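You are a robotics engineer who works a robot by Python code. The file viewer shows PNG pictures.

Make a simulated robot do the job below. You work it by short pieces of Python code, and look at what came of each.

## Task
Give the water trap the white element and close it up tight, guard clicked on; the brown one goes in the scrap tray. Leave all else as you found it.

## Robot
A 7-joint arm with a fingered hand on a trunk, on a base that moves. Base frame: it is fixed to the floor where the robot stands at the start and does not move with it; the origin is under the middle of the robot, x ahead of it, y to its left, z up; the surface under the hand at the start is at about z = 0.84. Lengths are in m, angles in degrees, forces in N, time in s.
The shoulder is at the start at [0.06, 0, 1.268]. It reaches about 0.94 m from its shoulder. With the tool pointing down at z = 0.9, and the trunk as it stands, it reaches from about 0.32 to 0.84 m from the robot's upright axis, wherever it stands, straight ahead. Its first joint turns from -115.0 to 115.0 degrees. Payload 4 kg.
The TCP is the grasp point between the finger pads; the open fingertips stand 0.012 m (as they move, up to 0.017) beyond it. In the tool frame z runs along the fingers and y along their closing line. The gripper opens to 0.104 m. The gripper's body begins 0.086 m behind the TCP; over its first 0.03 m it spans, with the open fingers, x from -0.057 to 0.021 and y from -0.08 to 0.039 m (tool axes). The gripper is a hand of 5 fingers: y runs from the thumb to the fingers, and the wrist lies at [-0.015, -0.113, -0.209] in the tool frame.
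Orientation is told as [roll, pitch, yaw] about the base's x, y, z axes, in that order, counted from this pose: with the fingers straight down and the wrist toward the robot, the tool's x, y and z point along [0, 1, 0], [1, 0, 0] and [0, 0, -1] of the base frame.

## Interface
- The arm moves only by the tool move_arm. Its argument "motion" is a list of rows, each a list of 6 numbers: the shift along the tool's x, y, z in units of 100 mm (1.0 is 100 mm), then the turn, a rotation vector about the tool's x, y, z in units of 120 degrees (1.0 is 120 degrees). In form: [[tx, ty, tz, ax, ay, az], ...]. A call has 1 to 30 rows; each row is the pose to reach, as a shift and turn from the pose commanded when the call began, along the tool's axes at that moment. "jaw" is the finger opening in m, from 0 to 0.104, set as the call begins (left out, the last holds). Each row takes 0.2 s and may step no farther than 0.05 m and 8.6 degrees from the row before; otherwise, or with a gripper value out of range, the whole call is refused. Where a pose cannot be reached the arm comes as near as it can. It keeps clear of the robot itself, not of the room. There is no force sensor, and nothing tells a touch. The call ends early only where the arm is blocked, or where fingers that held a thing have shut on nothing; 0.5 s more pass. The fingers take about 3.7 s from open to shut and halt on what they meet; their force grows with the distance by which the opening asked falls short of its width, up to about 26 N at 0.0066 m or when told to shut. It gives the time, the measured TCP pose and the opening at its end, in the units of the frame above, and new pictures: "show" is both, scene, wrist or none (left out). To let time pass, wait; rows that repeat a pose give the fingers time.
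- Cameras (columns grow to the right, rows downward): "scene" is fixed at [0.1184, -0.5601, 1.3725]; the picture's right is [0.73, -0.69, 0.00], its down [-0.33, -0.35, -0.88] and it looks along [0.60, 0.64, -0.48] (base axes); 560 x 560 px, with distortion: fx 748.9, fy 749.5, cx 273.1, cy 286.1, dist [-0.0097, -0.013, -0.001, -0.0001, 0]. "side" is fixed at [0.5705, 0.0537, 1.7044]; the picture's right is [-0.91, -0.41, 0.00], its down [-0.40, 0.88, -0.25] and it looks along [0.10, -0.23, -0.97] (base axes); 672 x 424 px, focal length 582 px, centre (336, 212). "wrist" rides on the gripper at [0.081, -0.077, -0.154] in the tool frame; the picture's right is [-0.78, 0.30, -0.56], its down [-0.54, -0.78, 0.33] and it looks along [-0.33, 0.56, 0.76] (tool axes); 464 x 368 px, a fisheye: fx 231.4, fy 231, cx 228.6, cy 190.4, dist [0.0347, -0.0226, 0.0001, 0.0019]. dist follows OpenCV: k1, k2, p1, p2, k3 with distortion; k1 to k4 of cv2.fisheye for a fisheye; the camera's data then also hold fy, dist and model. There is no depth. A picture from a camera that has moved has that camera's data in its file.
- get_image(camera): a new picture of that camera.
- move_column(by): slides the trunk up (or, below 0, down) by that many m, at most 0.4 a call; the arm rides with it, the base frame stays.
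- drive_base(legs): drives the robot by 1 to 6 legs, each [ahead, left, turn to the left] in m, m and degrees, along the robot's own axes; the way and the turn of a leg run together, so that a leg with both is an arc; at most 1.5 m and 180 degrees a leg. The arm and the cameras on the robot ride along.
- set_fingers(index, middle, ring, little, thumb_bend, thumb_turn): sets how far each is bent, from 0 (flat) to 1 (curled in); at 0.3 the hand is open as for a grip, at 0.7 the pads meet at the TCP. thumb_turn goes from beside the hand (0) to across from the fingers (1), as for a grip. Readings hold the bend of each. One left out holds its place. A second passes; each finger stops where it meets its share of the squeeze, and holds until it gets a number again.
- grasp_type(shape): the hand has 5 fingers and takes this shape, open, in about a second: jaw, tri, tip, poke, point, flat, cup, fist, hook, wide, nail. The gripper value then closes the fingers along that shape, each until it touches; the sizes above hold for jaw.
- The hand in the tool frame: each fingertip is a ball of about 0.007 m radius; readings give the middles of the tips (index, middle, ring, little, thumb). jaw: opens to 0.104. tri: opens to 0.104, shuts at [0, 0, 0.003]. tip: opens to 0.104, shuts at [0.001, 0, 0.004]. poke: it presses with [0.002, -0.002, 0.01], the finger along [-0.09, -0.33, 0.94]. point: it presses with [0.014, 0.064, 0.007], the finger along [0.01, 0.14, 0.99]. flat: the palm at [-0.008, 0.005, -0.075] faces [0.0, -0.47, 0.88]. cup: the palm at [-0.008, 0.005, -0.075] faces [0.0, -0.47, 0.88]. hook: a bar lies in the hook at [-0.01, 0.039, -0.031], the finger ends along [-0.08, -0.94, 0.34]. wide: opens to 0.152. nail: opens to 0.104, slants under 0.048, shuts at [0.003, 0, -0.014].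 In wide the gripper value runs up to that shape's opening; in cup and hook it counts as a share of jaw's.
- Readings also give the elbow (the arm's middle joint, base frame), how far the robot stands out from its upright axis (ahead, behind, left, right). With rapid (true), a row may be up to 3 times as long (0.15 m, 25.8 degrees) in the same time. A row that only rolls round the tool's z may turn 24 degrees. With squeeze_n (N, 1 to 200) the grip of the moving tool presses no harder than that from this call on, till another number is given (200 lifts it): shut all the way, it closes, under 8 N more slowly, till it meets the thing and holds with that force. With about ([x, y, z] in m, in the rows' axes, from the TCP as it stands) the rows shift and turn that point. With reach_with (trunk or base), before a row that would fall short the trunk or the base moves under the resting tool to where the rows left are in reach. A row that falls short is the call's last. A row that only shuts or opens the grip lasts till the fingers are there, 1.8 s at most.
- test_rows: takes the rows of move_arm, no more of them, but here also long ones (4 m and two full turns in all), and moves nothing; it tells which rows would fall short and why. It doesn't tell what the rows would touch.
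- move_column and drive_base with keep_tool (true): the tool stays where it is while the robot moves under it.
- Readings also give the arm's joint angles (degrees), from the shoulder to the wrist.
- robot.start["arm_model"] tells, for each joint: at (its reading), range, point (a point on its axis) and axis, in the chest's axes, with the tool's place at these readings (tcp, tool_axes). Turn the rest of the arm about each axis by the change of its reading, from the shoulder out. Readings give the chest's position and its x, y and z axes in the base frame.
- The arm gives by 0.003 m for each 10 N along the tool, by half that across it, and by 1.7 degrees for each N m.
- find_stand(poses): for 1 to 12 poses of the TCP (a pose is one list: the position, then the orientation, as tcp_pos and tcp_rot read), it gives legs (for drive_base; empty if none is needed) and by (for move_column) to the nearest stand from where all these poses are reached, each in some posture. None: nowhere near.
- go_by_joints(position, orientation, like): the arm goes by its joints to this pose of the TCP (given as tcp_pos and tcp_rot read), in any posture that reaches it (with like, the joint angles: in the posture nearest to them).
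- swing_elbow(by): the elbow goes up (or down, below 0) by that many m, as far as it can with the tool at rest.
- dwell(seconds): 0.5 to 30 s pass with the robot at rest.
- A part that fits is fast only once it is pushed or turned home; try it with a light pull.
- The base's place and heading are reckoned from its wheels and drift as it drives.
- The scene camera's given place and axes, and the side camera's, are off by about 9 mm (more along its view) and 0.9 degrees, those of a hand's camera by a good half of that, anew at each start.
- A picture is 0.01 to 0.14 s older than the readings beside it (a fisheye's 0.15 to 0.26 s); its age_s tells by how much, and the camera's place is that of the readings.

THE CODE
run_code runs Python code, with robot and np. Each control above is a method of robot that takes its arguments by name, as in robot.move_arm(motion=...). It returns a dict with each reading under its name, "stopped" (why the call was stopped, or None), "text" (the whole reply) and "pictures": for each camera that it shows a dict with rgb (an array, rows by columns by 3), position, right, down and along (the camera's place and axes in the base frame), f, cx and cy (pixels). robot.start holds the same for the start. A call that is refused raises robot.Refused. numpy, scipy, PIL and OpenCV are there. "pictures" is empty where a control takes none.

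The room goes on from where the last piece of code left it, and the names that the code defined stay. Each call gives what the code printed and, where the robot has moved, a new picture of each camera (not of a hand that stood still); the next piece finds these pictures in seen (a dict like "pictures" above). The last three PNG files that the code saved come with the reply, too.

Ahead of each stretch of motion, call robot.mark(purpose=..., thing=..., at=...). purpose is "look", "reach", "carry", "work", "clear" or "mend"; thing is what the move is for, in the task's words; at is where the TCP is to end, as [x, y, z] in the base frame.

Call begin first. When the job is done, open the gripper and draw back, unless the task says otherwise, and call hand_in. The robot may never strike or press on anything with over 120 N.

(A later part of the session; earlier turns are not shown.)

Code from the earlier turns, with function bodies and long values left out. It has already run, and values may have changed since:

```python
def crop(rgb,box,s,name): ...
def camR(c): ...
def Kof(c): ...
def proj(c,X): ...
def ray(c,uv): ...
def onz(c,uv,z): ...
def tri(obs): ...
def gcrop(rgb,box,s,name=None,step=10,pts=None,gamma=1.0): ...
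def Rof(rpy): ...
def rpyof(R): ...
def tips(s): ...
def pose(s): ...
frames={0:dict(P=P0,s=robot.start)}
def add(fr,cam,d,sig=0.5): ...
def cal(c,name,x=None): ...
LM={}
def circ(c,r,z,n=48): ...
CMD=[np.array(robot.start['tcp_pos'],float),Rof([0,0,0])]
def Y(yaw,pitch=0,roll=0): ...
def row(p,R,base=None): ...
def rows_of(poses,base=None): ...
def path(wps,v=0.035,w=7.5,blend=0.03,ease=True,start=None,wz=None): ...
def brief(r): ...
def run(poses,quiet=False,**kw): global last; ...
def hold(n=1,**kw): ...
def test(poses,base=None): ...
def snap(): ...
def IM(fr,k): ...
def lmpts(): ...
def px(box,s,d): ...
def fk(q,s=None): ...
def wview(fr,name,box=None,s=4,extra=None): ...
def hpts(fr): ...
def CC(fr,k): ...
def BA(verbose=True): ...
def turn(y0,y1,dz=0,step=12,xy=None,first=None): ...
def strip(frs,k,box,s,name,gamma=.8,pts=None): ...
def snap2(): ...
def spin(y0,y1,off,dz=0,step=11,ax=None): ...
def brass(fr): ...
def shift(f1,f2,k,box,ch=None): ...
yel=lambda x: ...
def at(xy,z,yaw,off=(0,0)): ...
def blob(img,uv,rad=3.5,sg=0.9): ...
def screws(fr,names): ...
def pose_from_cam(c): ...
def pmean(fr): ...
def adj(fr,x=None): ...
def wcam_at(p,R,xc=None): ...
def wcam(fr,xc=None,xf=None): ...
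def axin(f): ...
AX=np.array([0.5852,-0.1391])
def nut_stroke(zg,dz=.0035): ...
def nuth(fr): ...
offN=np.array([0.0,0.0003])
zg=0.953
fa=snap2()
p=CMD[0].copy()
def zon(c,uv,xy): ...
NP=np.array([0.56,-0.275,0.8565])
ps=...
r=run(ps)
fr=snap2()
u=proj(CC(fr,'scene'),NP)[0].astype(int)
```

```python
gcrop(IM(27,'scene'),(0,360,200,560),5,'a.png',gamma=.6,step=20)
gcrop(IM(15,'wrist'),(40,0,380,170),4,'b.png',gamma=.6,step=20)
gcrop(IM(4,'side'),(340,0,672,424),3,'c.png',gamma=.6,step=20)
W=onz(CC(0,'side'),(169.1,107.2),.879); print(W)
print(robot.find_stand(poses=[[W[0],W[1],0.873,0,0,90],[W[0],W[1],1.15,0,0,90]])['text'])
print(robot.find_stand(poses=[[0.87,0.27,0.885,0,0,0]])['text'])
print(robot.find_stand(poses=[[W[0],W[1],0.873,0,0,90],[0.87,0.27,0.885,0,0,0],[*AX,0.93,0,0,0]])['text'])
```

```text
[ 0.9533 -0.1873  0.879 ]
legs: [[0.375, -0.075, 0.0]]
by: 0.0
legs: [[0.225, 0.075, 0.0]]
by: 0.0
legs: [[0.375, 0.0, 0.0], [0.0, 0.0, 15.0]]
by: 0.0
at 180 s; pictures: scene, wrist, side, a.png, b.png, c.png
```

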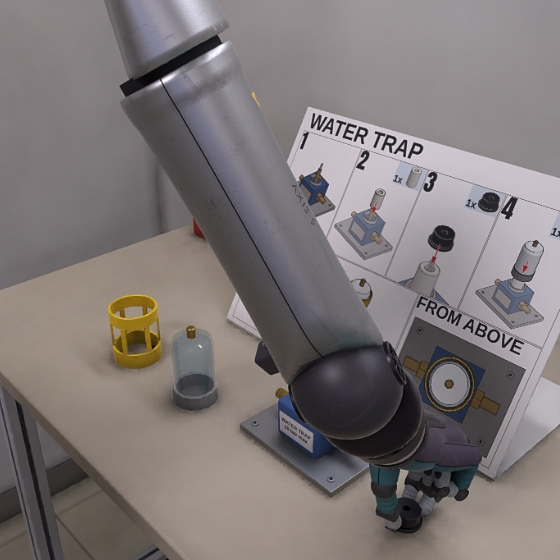

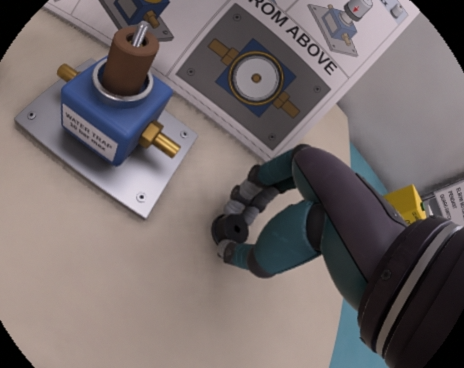

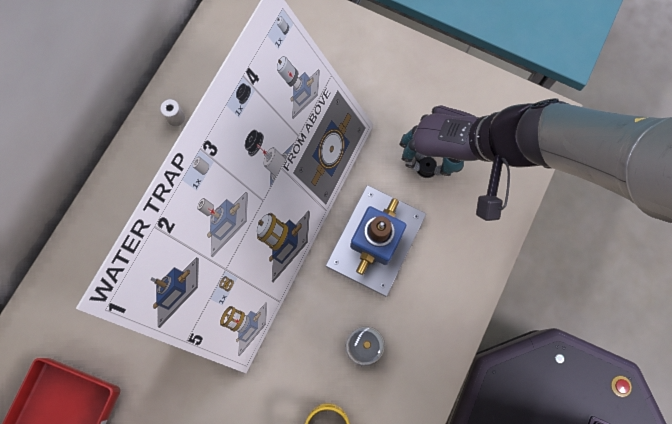

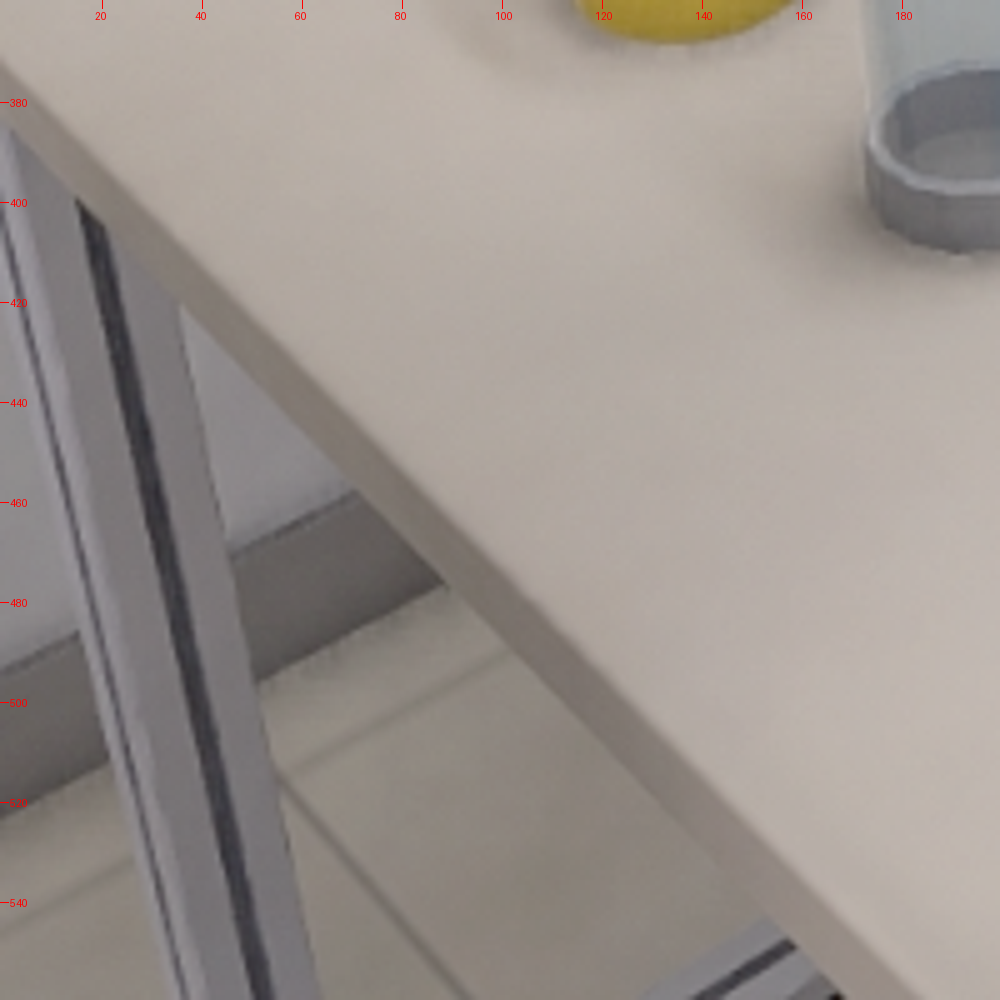

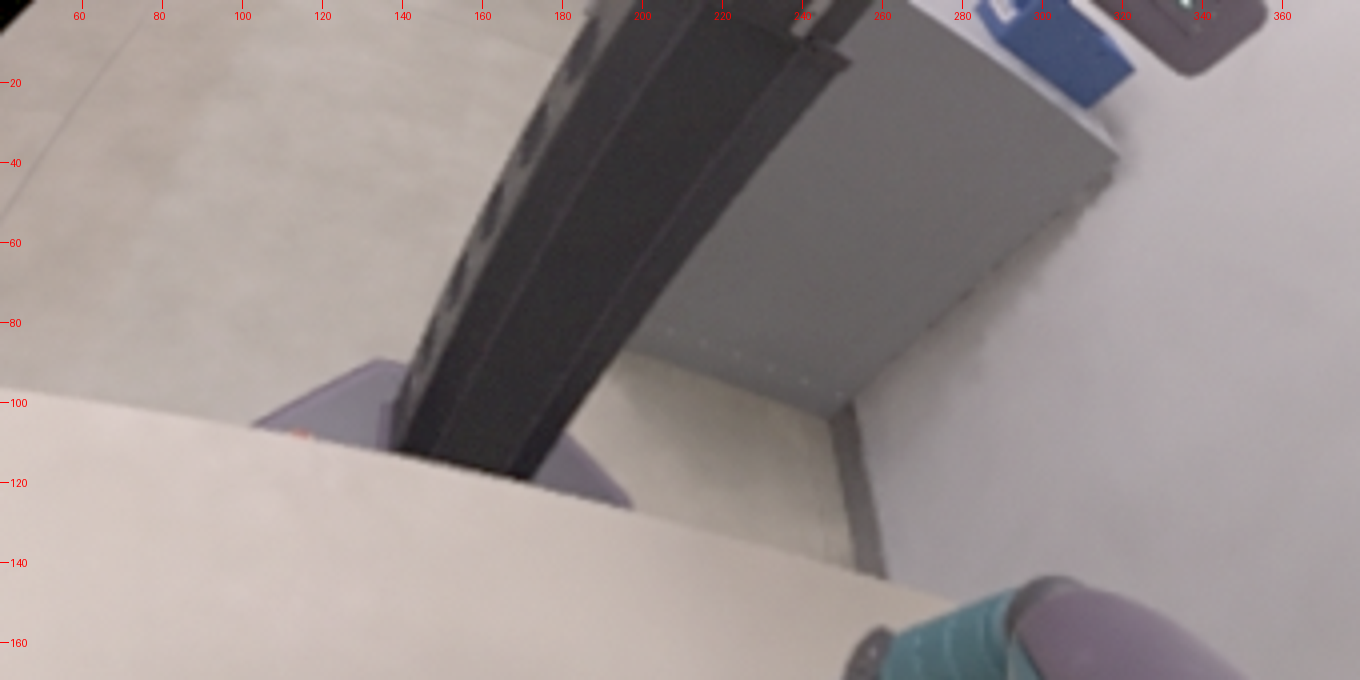

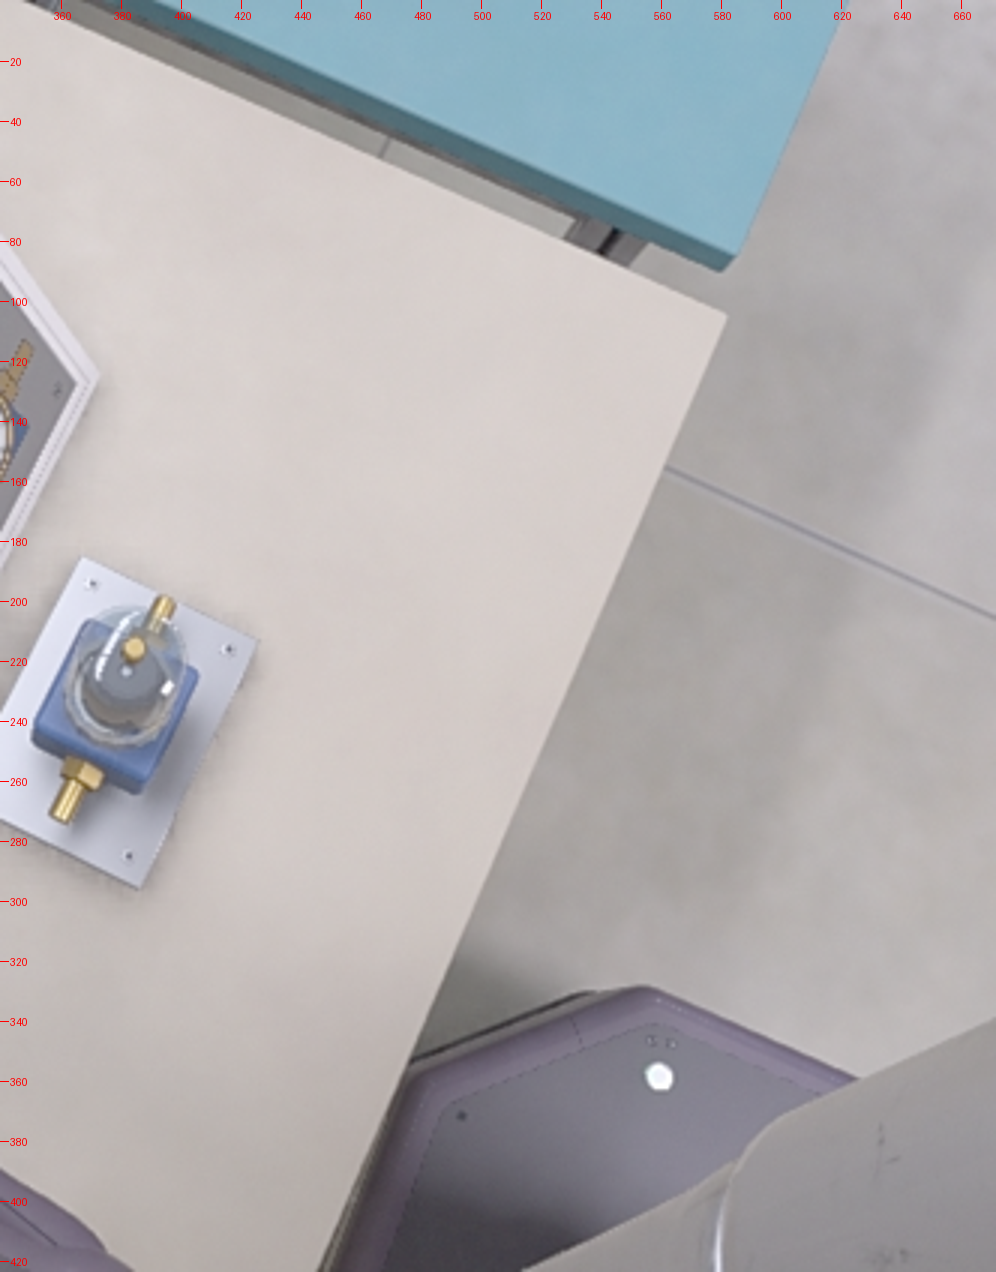

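```python
def ony(c,uv,y):
    d=ray(c,uv); return c['position']+d*(y-c['position'][1])/d[1]
def onx(c,uv,x):
    d=ray(c,uv); return c['position']+d*(x-c['position'][0])/d[0]
sc=CC(0,'scene'); sd=CC(0,'side')
print('table left edge',onz(sc,(0,290),.84),onz(sc,(190,224),.84),'front',onz(sc,(0,371),.84),onz(sc,(186,559),.84))
for y in (.33,.36): print('leg',ony(sc,(2,385),y),ony(sc,(35,420),y),ony(sc,(41,559),y),ony(sc,(64,559),y),'rail',ony(sc,(138,559),y),ony(sc,(158,548),y),ony(sc,(166,559),y))
print('teal',[onz(sd,p,.84) for p in [(585,84),(393,0)]],[ony(sd,p,-.6) for p in [(355,3),(540,80),(470,45)]])
# column: edges in wrist frames
for f,ps_ in [(15,[(138,111),(171,119),(200,10),(250,17)])]:
    for x in (-.15,-.1,-.05): print(x,[onx(CC(f,'wrist'),p,x) for p in ps_])
print('wall foot left',onz(sc,(0,523),0),onz(sc,(88,477),0)); 
yl=onz(sc,(88,477),0)[1]; print('corner',ony(sc,(143,20),yl),ony(sc,(161,225),yl))
gcrop(IM(5,'wrist'),(280,100,464,368),4,'a.png',gamma=.6,step=20)
gcrop(IM(24,'wrist'),(0,0,464,368),2.5,'b.png',gamma=.6,step=20)
gcrop(IM(4,'side'),(0,0,260,330),3,'c.png',gamma=.6,step=20)
```

```text
table left edge [0.4952 0.4113 0.84  ] [0.8408 0.4007 0.84  ] front [0.4005 0.2193 0.84  ] [ 0.3859 -0.1671  0.84  ]
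leg [0.4388 0.33   0.7405] [0.4755 0.33   0.6569] [0.4386 0.33   0.387 ] [0.4765 0.33   0.3567] rail [0.6158 0.33   0.2455] [0.6615 0.33   0.2394] [0.6766 0.33   0.1969]
leg [0.4495 0.36   0.7191] [0.4875 0.36   0.6327] [0.4493 0.36   0.3536] [0.4885 0.36   0.3223] rail [0.6325 0.36   0.2074] [0.6798 0.36   0.201 ] [0.6954 0.36   0.1571]
teal [array([ 0.3812, -0.5166,  0.84  ]), array([ 0.7246, -0.5283,  0.84  ])] [array([ 0.8204, -0.6   ,  0.6773]), array([ 0.4264, -0.6   ,  0.6707]), array([ 0.5773, -0.6   ,  0.6917])]
-0.15 [array([-0.15  , -0.0598,  0.2014]), array([-0.15  ,  0.125 ,  0.1899]), array([-0.15  , -0.031 ,  0.8067]), array([-0.15  ,  0.1349,  0.8657])]
-0.1 [array([-0.1   , -0.0726,  0.2617]), array([-0.1   ,  0.1002,  0.2509]), array([-0.1   , -0.0456,  0.8275]), array([-0.1   ,  0.1095,  0.8827])]
-0.05 [array([-0.05  , -0.0854,  0.322 ]), array([-0.05  ,  0.0753,  0.312 ]), array([-0.05  , -0.0603,  0.8483]), array([-0.05  ,  0.084 ,  0.8996])]
wall foot left [0.5457 0.8458 0.    ] [0.7847 0.8347 0.    ]
corner [1.077  0.8347 1.0998] [1.0791 0.8347 0.6232]
at 180 s; pictures: a.png, b.png, c.png
```

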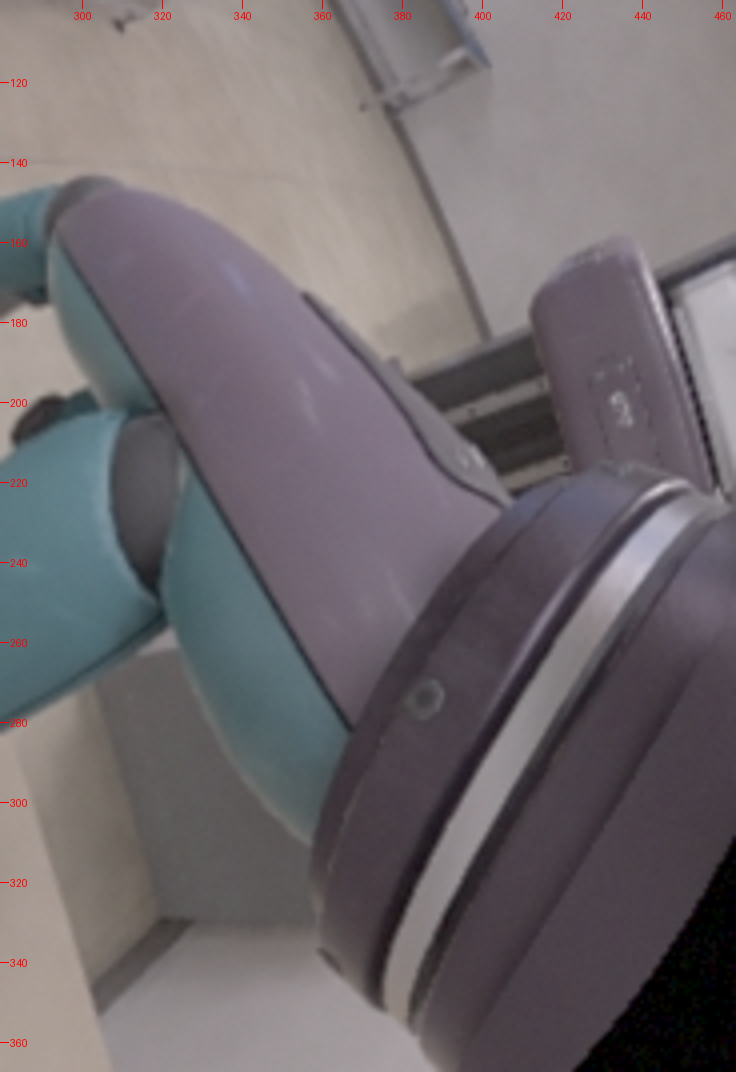

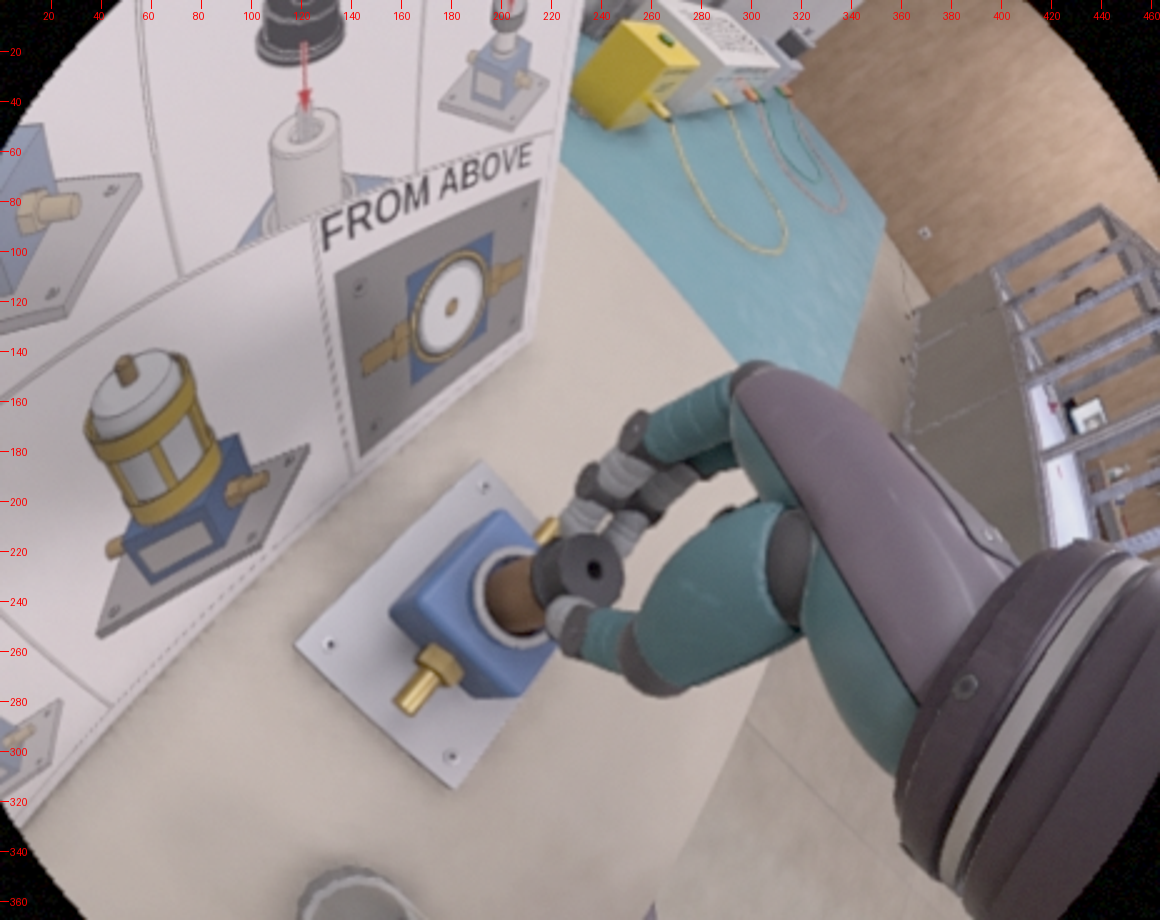

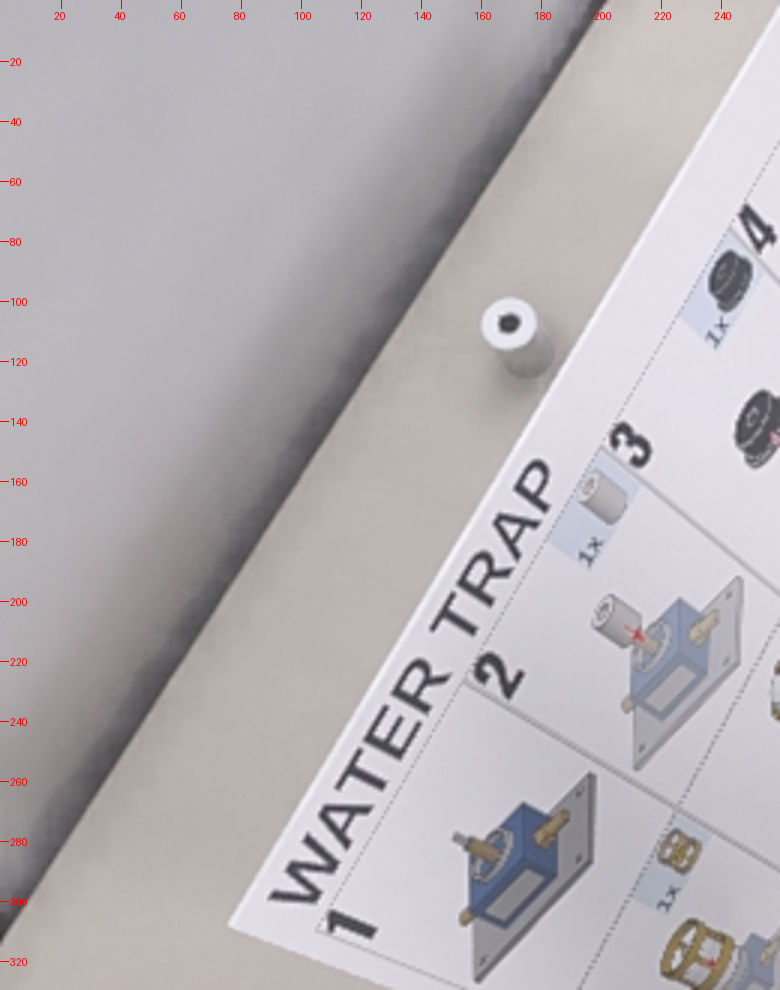

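```python
for x in (0.98,1.0,1.02):
    print(x,robot.find_stand(poses=[[x,-0.05,0.9,0,0,180]])['text'].replace('\n',' '))
print(robot.find_stand(poses=[[0.95,-0.48,0.9,0,0,180]])['text'].replace('\n',' '))
print(robot.find_stand(poses=[[0.95,0.36,0.9,0,0,180]])['text'].replace('\n',' '))
TL=LM['TL'].copy(); BL=LM['BL'].copy(); BR=LM['BR'].copy(); TR=TL+(BR-BL); print(TL,TR,BL,BR)
print('TR tri',tri([(CC(0,'wrist'),(358.3,136.5)),(CC(1,'wrist'),(388.5,137)),(CC(2,'wrist'),(414,123)),(CC(16,'wrist'),(458,151))]))
e1=(BR-BL);L1=np.linalg.norm(e1);e1/=L1; e2=TL-BL; e2-=e1*(e2@e1); L2=np.linalg.norm(e2); e2/=L2
def dboard(X):
    X=np.atleast_2d(X)-BL; a=np.clip(X@e1,0,L1); b=np.clip(X@e2,0,L2); return np.linalg.norm(X-np.outer(a,e1)-np.outer(b,e2),axis=1)
def dwall(X): X=np.atleast_2d(X); return 1.036+0.037*(X[:,1]+.3)-X[:,0]
WR=np.array([-0.015,-0.113,-0.209]); CAMP=np.array([0.085,-0.083,-0.165])
def elbows(S,Wp,phis):
    d=Wp-S; D=np.linalg.norm(d); u=d/D; h=np.sqrt(max(.35**2-(D/2)**2,0)); up=np.array([0,0,1.])-u*u[2]; up/=np.linalg.norm(up); rt=np.cross(u,up)
    return [S+d/2+h*(np.cos(np.radians(a))*up+np.sin(np.radians(a))*rt) for a in phis],D
for bx,by in [(.33,-.08),(.36,-.08),(.38,-.08)]:
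  for zs in (1.268,1.40):
    for yaw in (80,90):
        Wp=np.array([W[0],W[1],.874])+Y(yaw)@WR; S=np.array([bx+.06,by,zs]); ph=[-30,0,30,60,90]
        Es,D=elbows(S,Wp,ph)
        print(bx,by,zs,yaw,'D %.3f'%D,[round(float(dboard(np.linspace(Wp,E,30)).min()),3) for E in Es],'wall',dwall(Wp).round(3))
```

```text
0.98 legs: [[0.375, 0.0, 0.0]] by: -0.1
1.0 legs: None by: None
1.02 legs: None by: None
legs: None by: None
legs: None by: None
[0.8267 0.1103 1.1054] [ 0.8159 -0.3068  1.1052] [0.6757 0.1129 0.845 ] [ 0.6649 -0.3041  0.8449]
TR tri (array([ 0.8108, -0.309 ,  1.1065]), [array([-0.4,  0.8]), array([0.3, 0.4]), array([ 0.6, -0.3]), array([-0.3, -0.9])])
0.33 -0.08 1.268 80 D 0.628 [0.078, 0.078, 0.066, 0.044, 0.015] wall [0.088]
0.33 -0.08 1.268 90 D 0.646 [0.082, 0.083, 0.071, 0.049, 0.019] wall [0.068]
0.33 -0.08 1.4 80 D 0.679 [0.075, 0.075, 0.069, 0.056, 0.041] wall [0.088]
0.33 -0.08 1.4 90 D 0.695 [0.069, 0.07, 0.066, 0.059, 0.05] wall [0.068]
0.36 -0.08 1.268 80 D 0.602 [0.09, 0.088, 0.074, 0.05, 0.02] wall [0.088]
0.36 -0.08 1.268 90 D 0.619 [0.097, 0.096, 0.082, 0.055, 0.022] wall [0.068]
0.36 -0.08 1.4 80 D 0.655 [0.091, 0.09, 0.08, 0.063, 0.04] wall [0.088]
0.36 -0.08 1.4 90 D 0.671 [0.096, 0.096, 0.087, 0.07, 0.049] wall [0.068]
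0.38 -0.08 1.268 80 D 0.585 [0.097, 0.094, 0.079, 0.053, 0.023] wall [0.088]
0.38 -0.08 1.268 90 D 0.602 [0.106, 0.104, 0.088, 0.06, 0.026] wall [0.068]
0.38 -0.08 1.4 80 D 0.639 [0.099, 0.097, 0.087, 0.067, 0.041] wall [0.088]
0.38 -0.08 1.4 90 D 0.654 [0.107, 0.106, 0.095, 0.075, 0.049] wall [0.068]
at 180 s; pictures: scene, wrist, side
```

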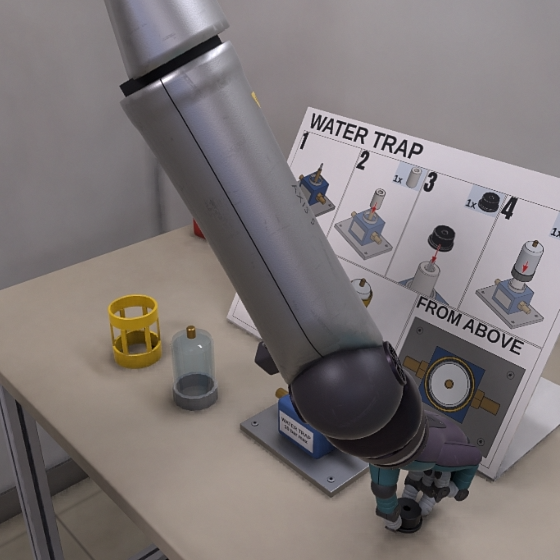

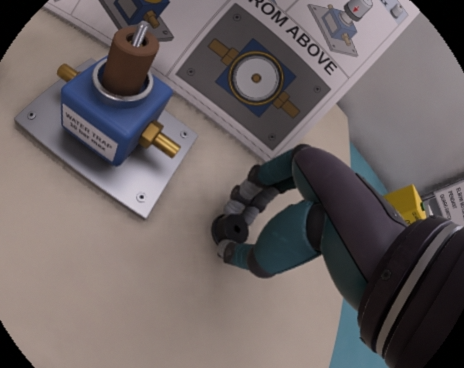

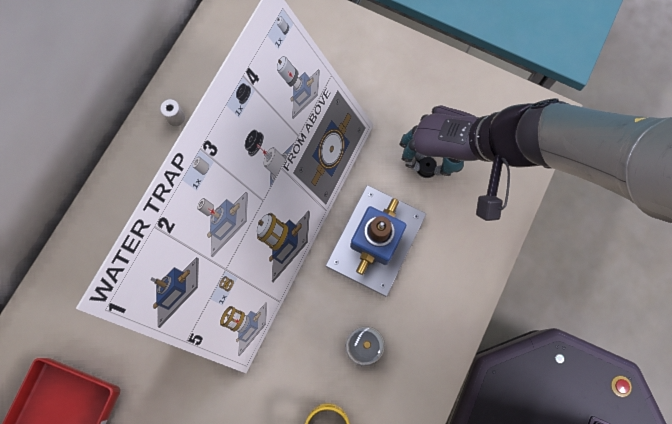

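```python
for p in ([-1.4,-0.5,1.0,0,0,180],[0.1,-1.6,1.0,0,0,-90],[0.95,-0.33,0.9,0,0,150],[0.97,-0.25,0.9,0,0,170]):
    print(p,robot.find_stand(poses=[p])['text'].replace('\n',' '))
TR=np.array([0.812,-0.309,1.106])
# wrist ball and forearm size
for f,k,box in [(8,'side',(260,20,460,220)),(17,'side',(230,90,430,290)),(8,'scene',(330,50,530,250))]:
    p,R=pose(frames[f]['s']); w=p+R@WR; c=CC(f,k); t=np.linspace(0,2*np.pi,60)
    pts=np.vstack([w+r_*(np.outer(np.cos(t),c['right'])+np.outer(np.sin(t),c['down'])) for r_ in (.04,.05)]+[p+R@CAMP+.025*(np.outer(np.cos(t),c['right'])+np.outer(np.sin(t),c['down']))]+[np.linspace(w,frames[f]['s']['elbow'],30)])
    gcrop(IM(f,k),box,4.5,'%s%d.png'%(k,f),pts=proj(c,pts),gamma=.7,step=20)
```

```text
[-1.4, -0.5, 1.0, 0, 0, 180] legs: [[-0.9, -0.15, 0.0]] by: 0.0
[0.1, -1.6, 1.0, 0, 0, -90] legs: [[0.0, -0.975, 0.0]] by: 0.0
[0.95, -0.33, 0.9, 0, 0, 150] legs: None by: None
[0.97, -0.25, 0.9, 0, 0, 170] legs: None by: None
at 180 s; pictures: scene, wrist, side, side8.png, side17.png, scene8.png
```

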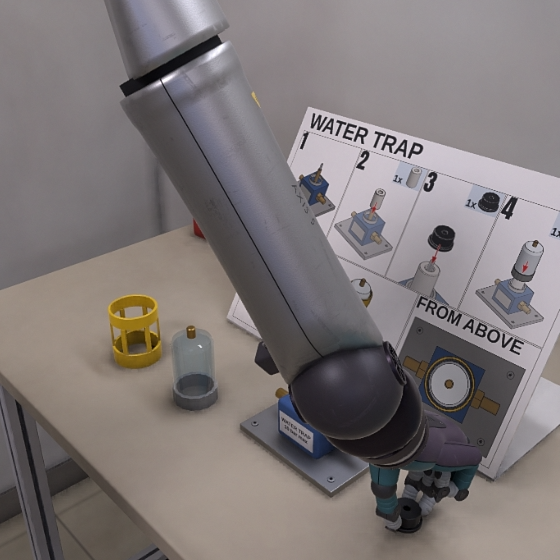

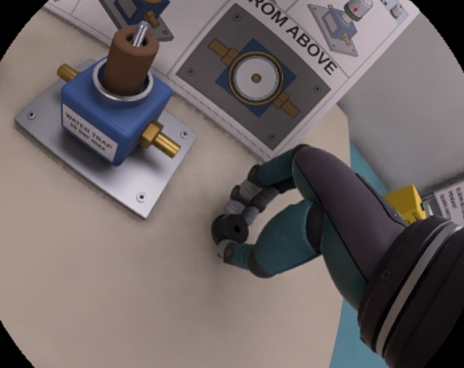

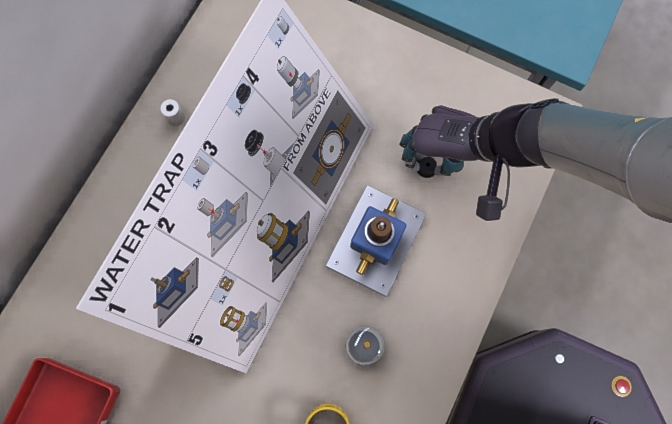

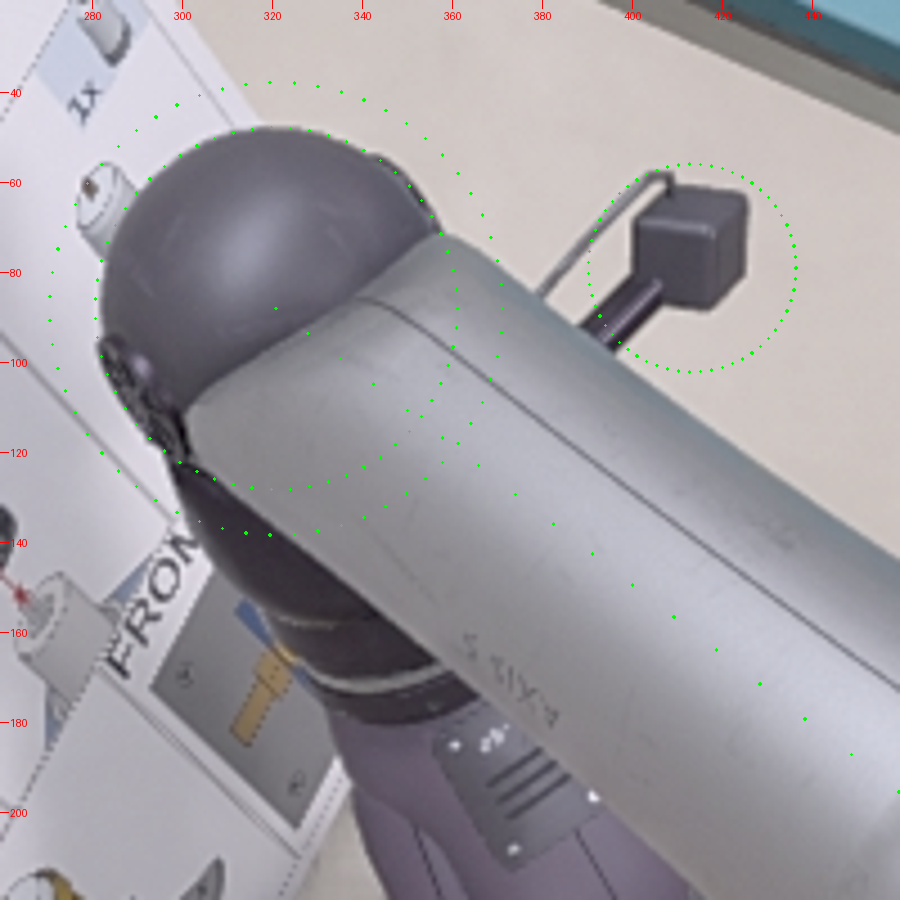

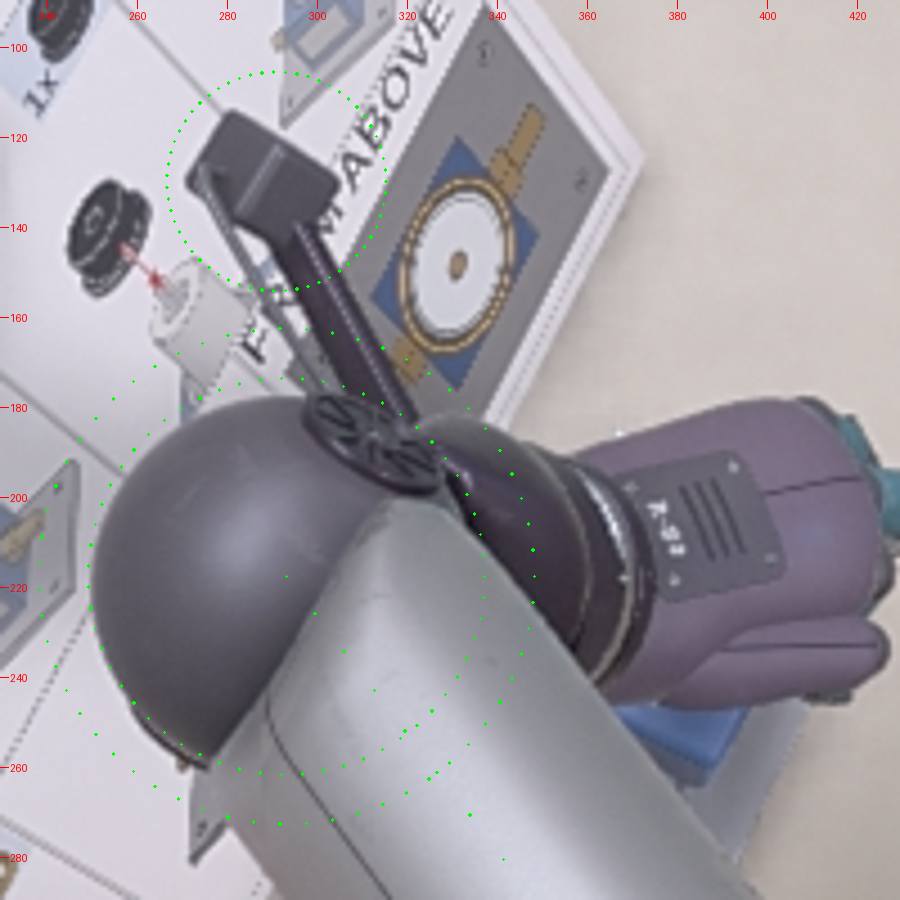

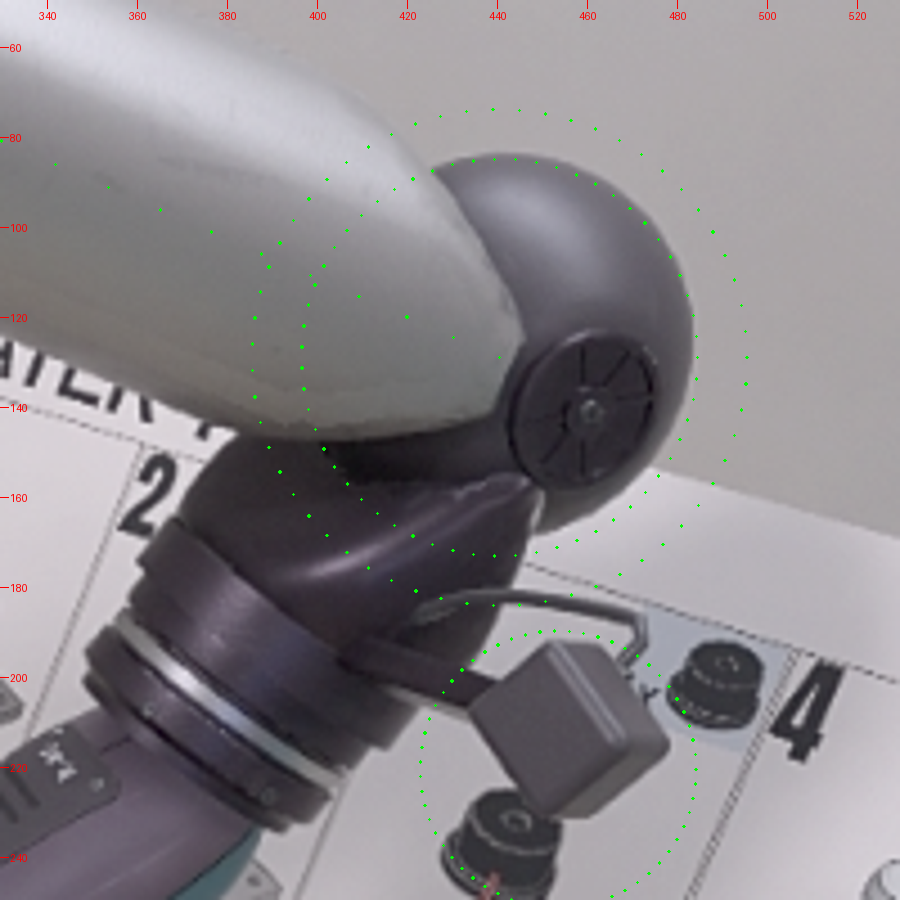

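```python
add(27,'wrist',screws(27,'ABC'),.4); add(26,'wrist',screws(26,'BCD'),.35); add(25,'wrist',screws(25,'BCD'),.35); add(24,'wrist',screws(24,'ACD'),.35)
robot.mark(purpose='clear',thing='black nut',at=[0.56,-0.275,0.92])
r=hold(1,jaw=0.044)
robot.mark(purpose='reach',thing='brown element',at=[*AX,0.929])
offE=np.array([0,0.0003])
ps=path([([*NP[:2],0.96],Y(0)),([0.575,-0.20,0.995],Y(0)),at(AX,0.99,0,offE),at(AX,0.929,0,offE)],blend=[.04,.03,.022],v=.028)
r=run(ps)
fa=snap2()
r=hold(1,jaw=0.0,squeeze_n=12); print(r['fingertips'])
fr=snap2()
strip([fa,fr],'wrist',(190,180,280,280),7,'a.png',gamma=.7)
strip([fa,fr],'scene',(280,320,360,425),7,'b.png',gamma=.7)
strip([27,fr],'scene',(375,480,435,540),10,'c.png',gamma=.6)
```

```text
t 181.2 stop None pos [ 0.5603 -0.2758  0.8572] rot [-0.2, 0.2, 0.0] err mm [ 0.3 -0.8  0.7] deg [-0.2  0.2  0. ] gap 0.0427
t 184.3 stop None pos [ 0.5846 -0.1399  0.9296] rot [-0.2, 0.2, 0.0] err mm [-0.3 -0.8  0.6] deg [-0.2  0.2  0. ] gap 0.0427
frame 28
t 186.2 stop None pos [ 0.5848 -0.1402  0.9295] rot [-0.2, 0.2, 0.0] err mm [-0.1 -1.1  0.5] deg [-0.2  0.2  0. ] gap 0.0176
[[0.0087, 0.0167, 0.0039], [-0.0087, 0.0164, 0.004], [-0.0244, -0.0073, -0.062], [-0.0359, -0.008, -0.0678], [0.0008, -0.0185, 0.0032]]
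frame 29
at 186 s; pictures: scene, wrist, side, a.png, b.png, c.png
```

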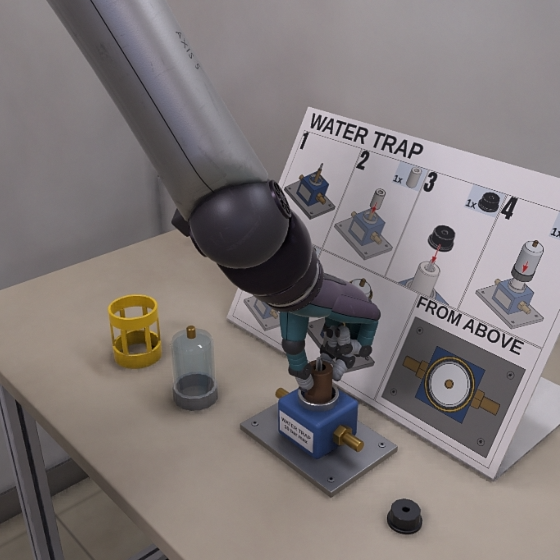

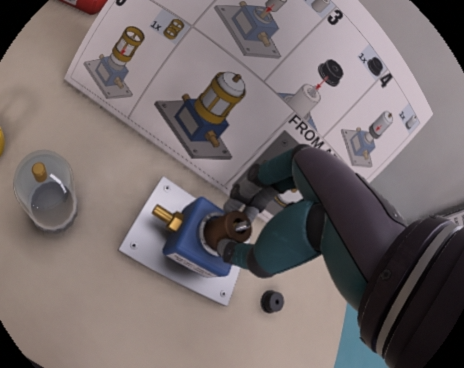

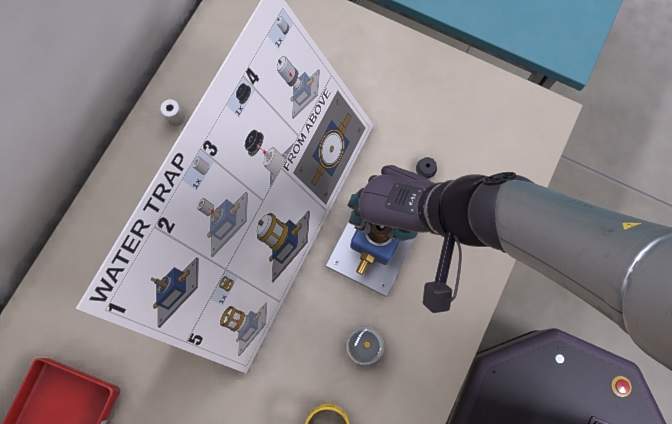

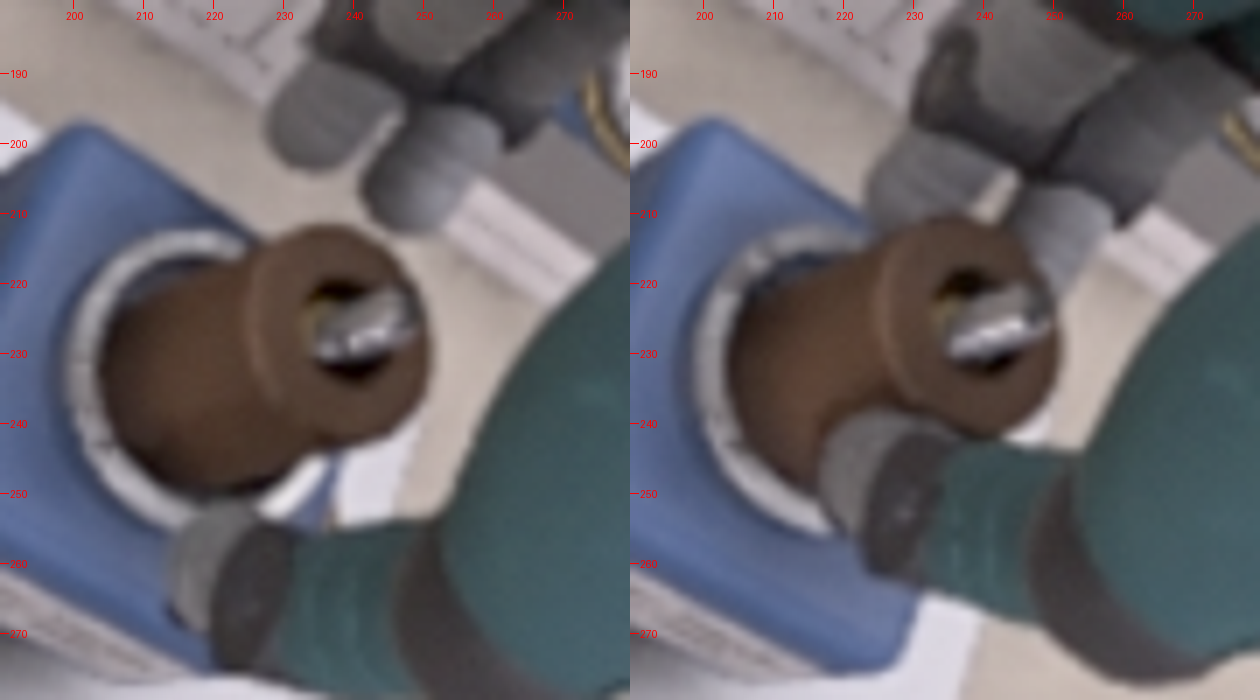

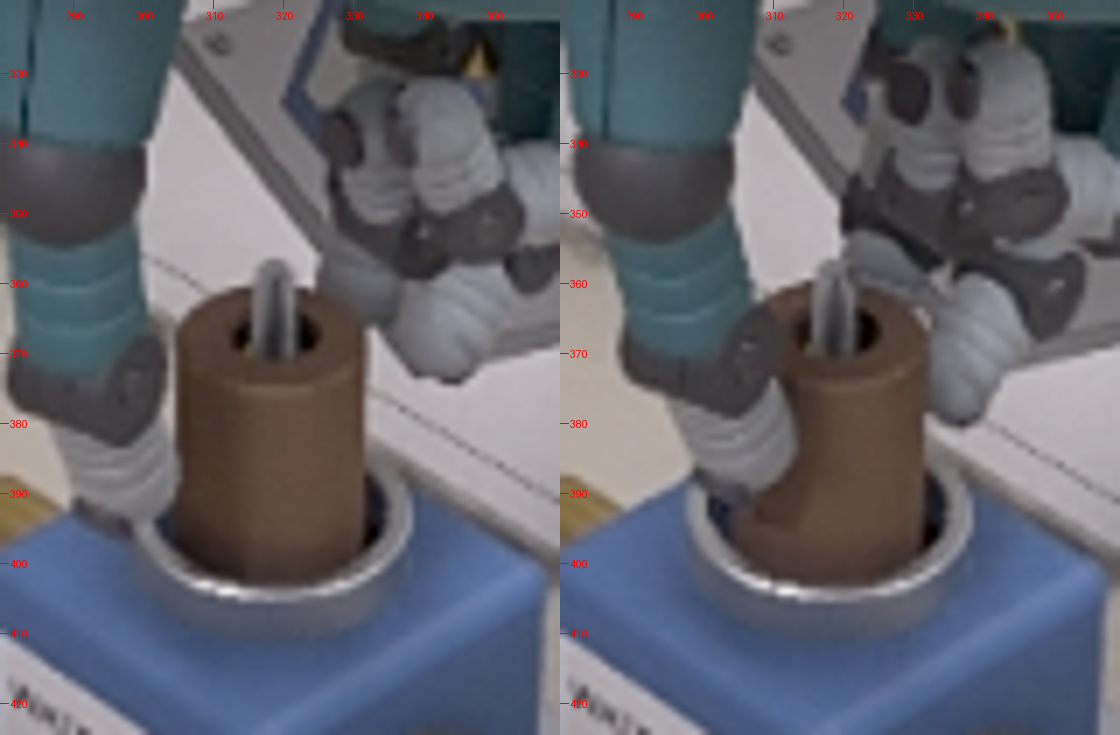

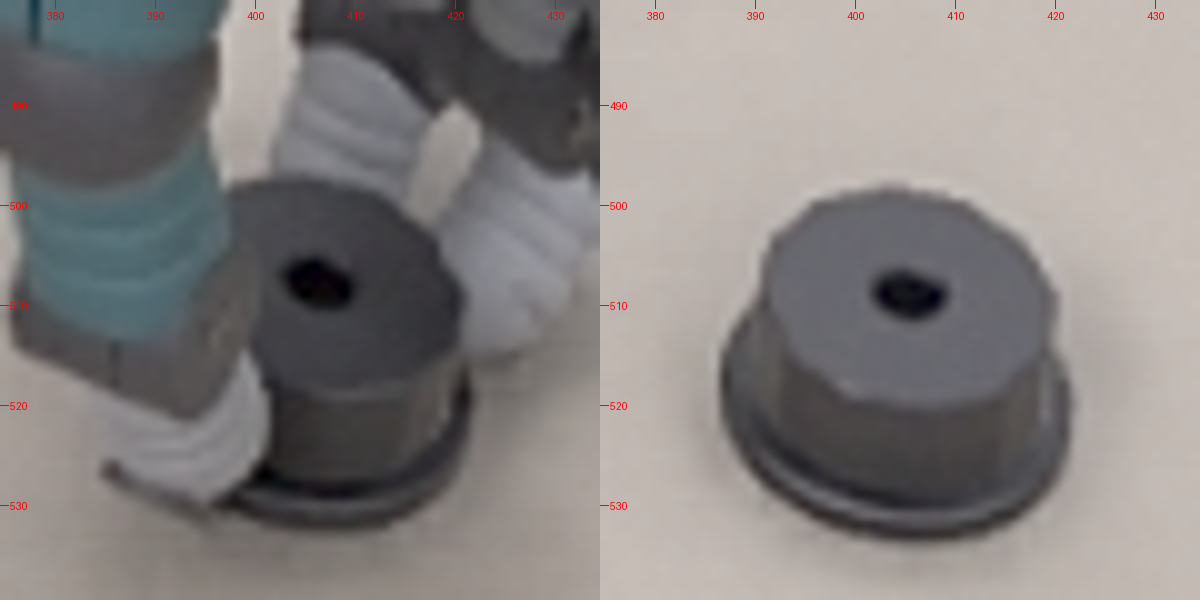

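```python
add(29,'wrist',screws(29,'BCD'),.35); add(28,'wrist',screws(28,'BCD'),.35)
robot.mark(purpose='carry',thing='brown element',at=[0.875,0.28,0.877])
p=CMD[0].copy()
ps=[(p+[0,0,d],Y(0)) for d in (.004,.012,.024,.038,.054)]
ps+=path([(p+[0,0,.10],Y(0)),([0.515,0.35,1.0],Y(0))],blend=.03,v=.036,start=ps[-1])
r=run(ps); print(r['text'])
fr=snap2()
strip([29,fr],'wrist',(190,180,280,280),7,'a.png',gamma=.7)
gcrop(IM(fr,'scene'),(290,345,350,420),12,'b.png',gamma=.7)
gcrop(IM(fr,'side'),(345,190,415,270),12,'c.png',gamma=.7)
```

```text
t 191.9 stop None pos [0.5154 0.3485 0.9988] rot [-0.3, 0.2, 0.0] err mm [ 0.4 -1.5 -1.2] deg [-0.3  0.2  0. ] gap 0.0195
time: 191.9
tcp_pos: [0.5154, 0.3485, 0.9988]
tcp_rot: [-0.3, 0.2, 0.0]
finger_gap: 0.0195
shape: tri
bend: [0.63, 0.63, 1.0, 1.0, 0.61, 1.0]
fingertips: [[0.0083, 0.0163, 0.0038], [-0.0087, 0.0164, 0.004], [-0.025, -0.0055, -0.0651], [-0.0371, -0.0057, -0.0712], [-0.001, -0.0201, 0.0024]]
joint angles: [-67.1, 55.4, -31.9, 93.4, -15.0, 12.3, 67.2]
elbow: [0.172, 0.2663, 1.4662]
joints allow a turn about the tool's z of: [140.0, -50.0]
trunk travel left (down, up): [-0.848, 0.142]
robot x, y, heading: [0.0003, 0.0031, 0.2]
stands out: [0.57, 0.276, 0.389, 0.276]
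chest position: [0.0018, 0.0027, 1.2678]
chest axes: [[1.0, 0.0, -0.0012], [0.0, 1.0, -0.0021], [0.0012, 0.0021, 1.0]]
frame 30
at 192 s; pictures: scene, wrist, side, a.png, b.png, c.png
```

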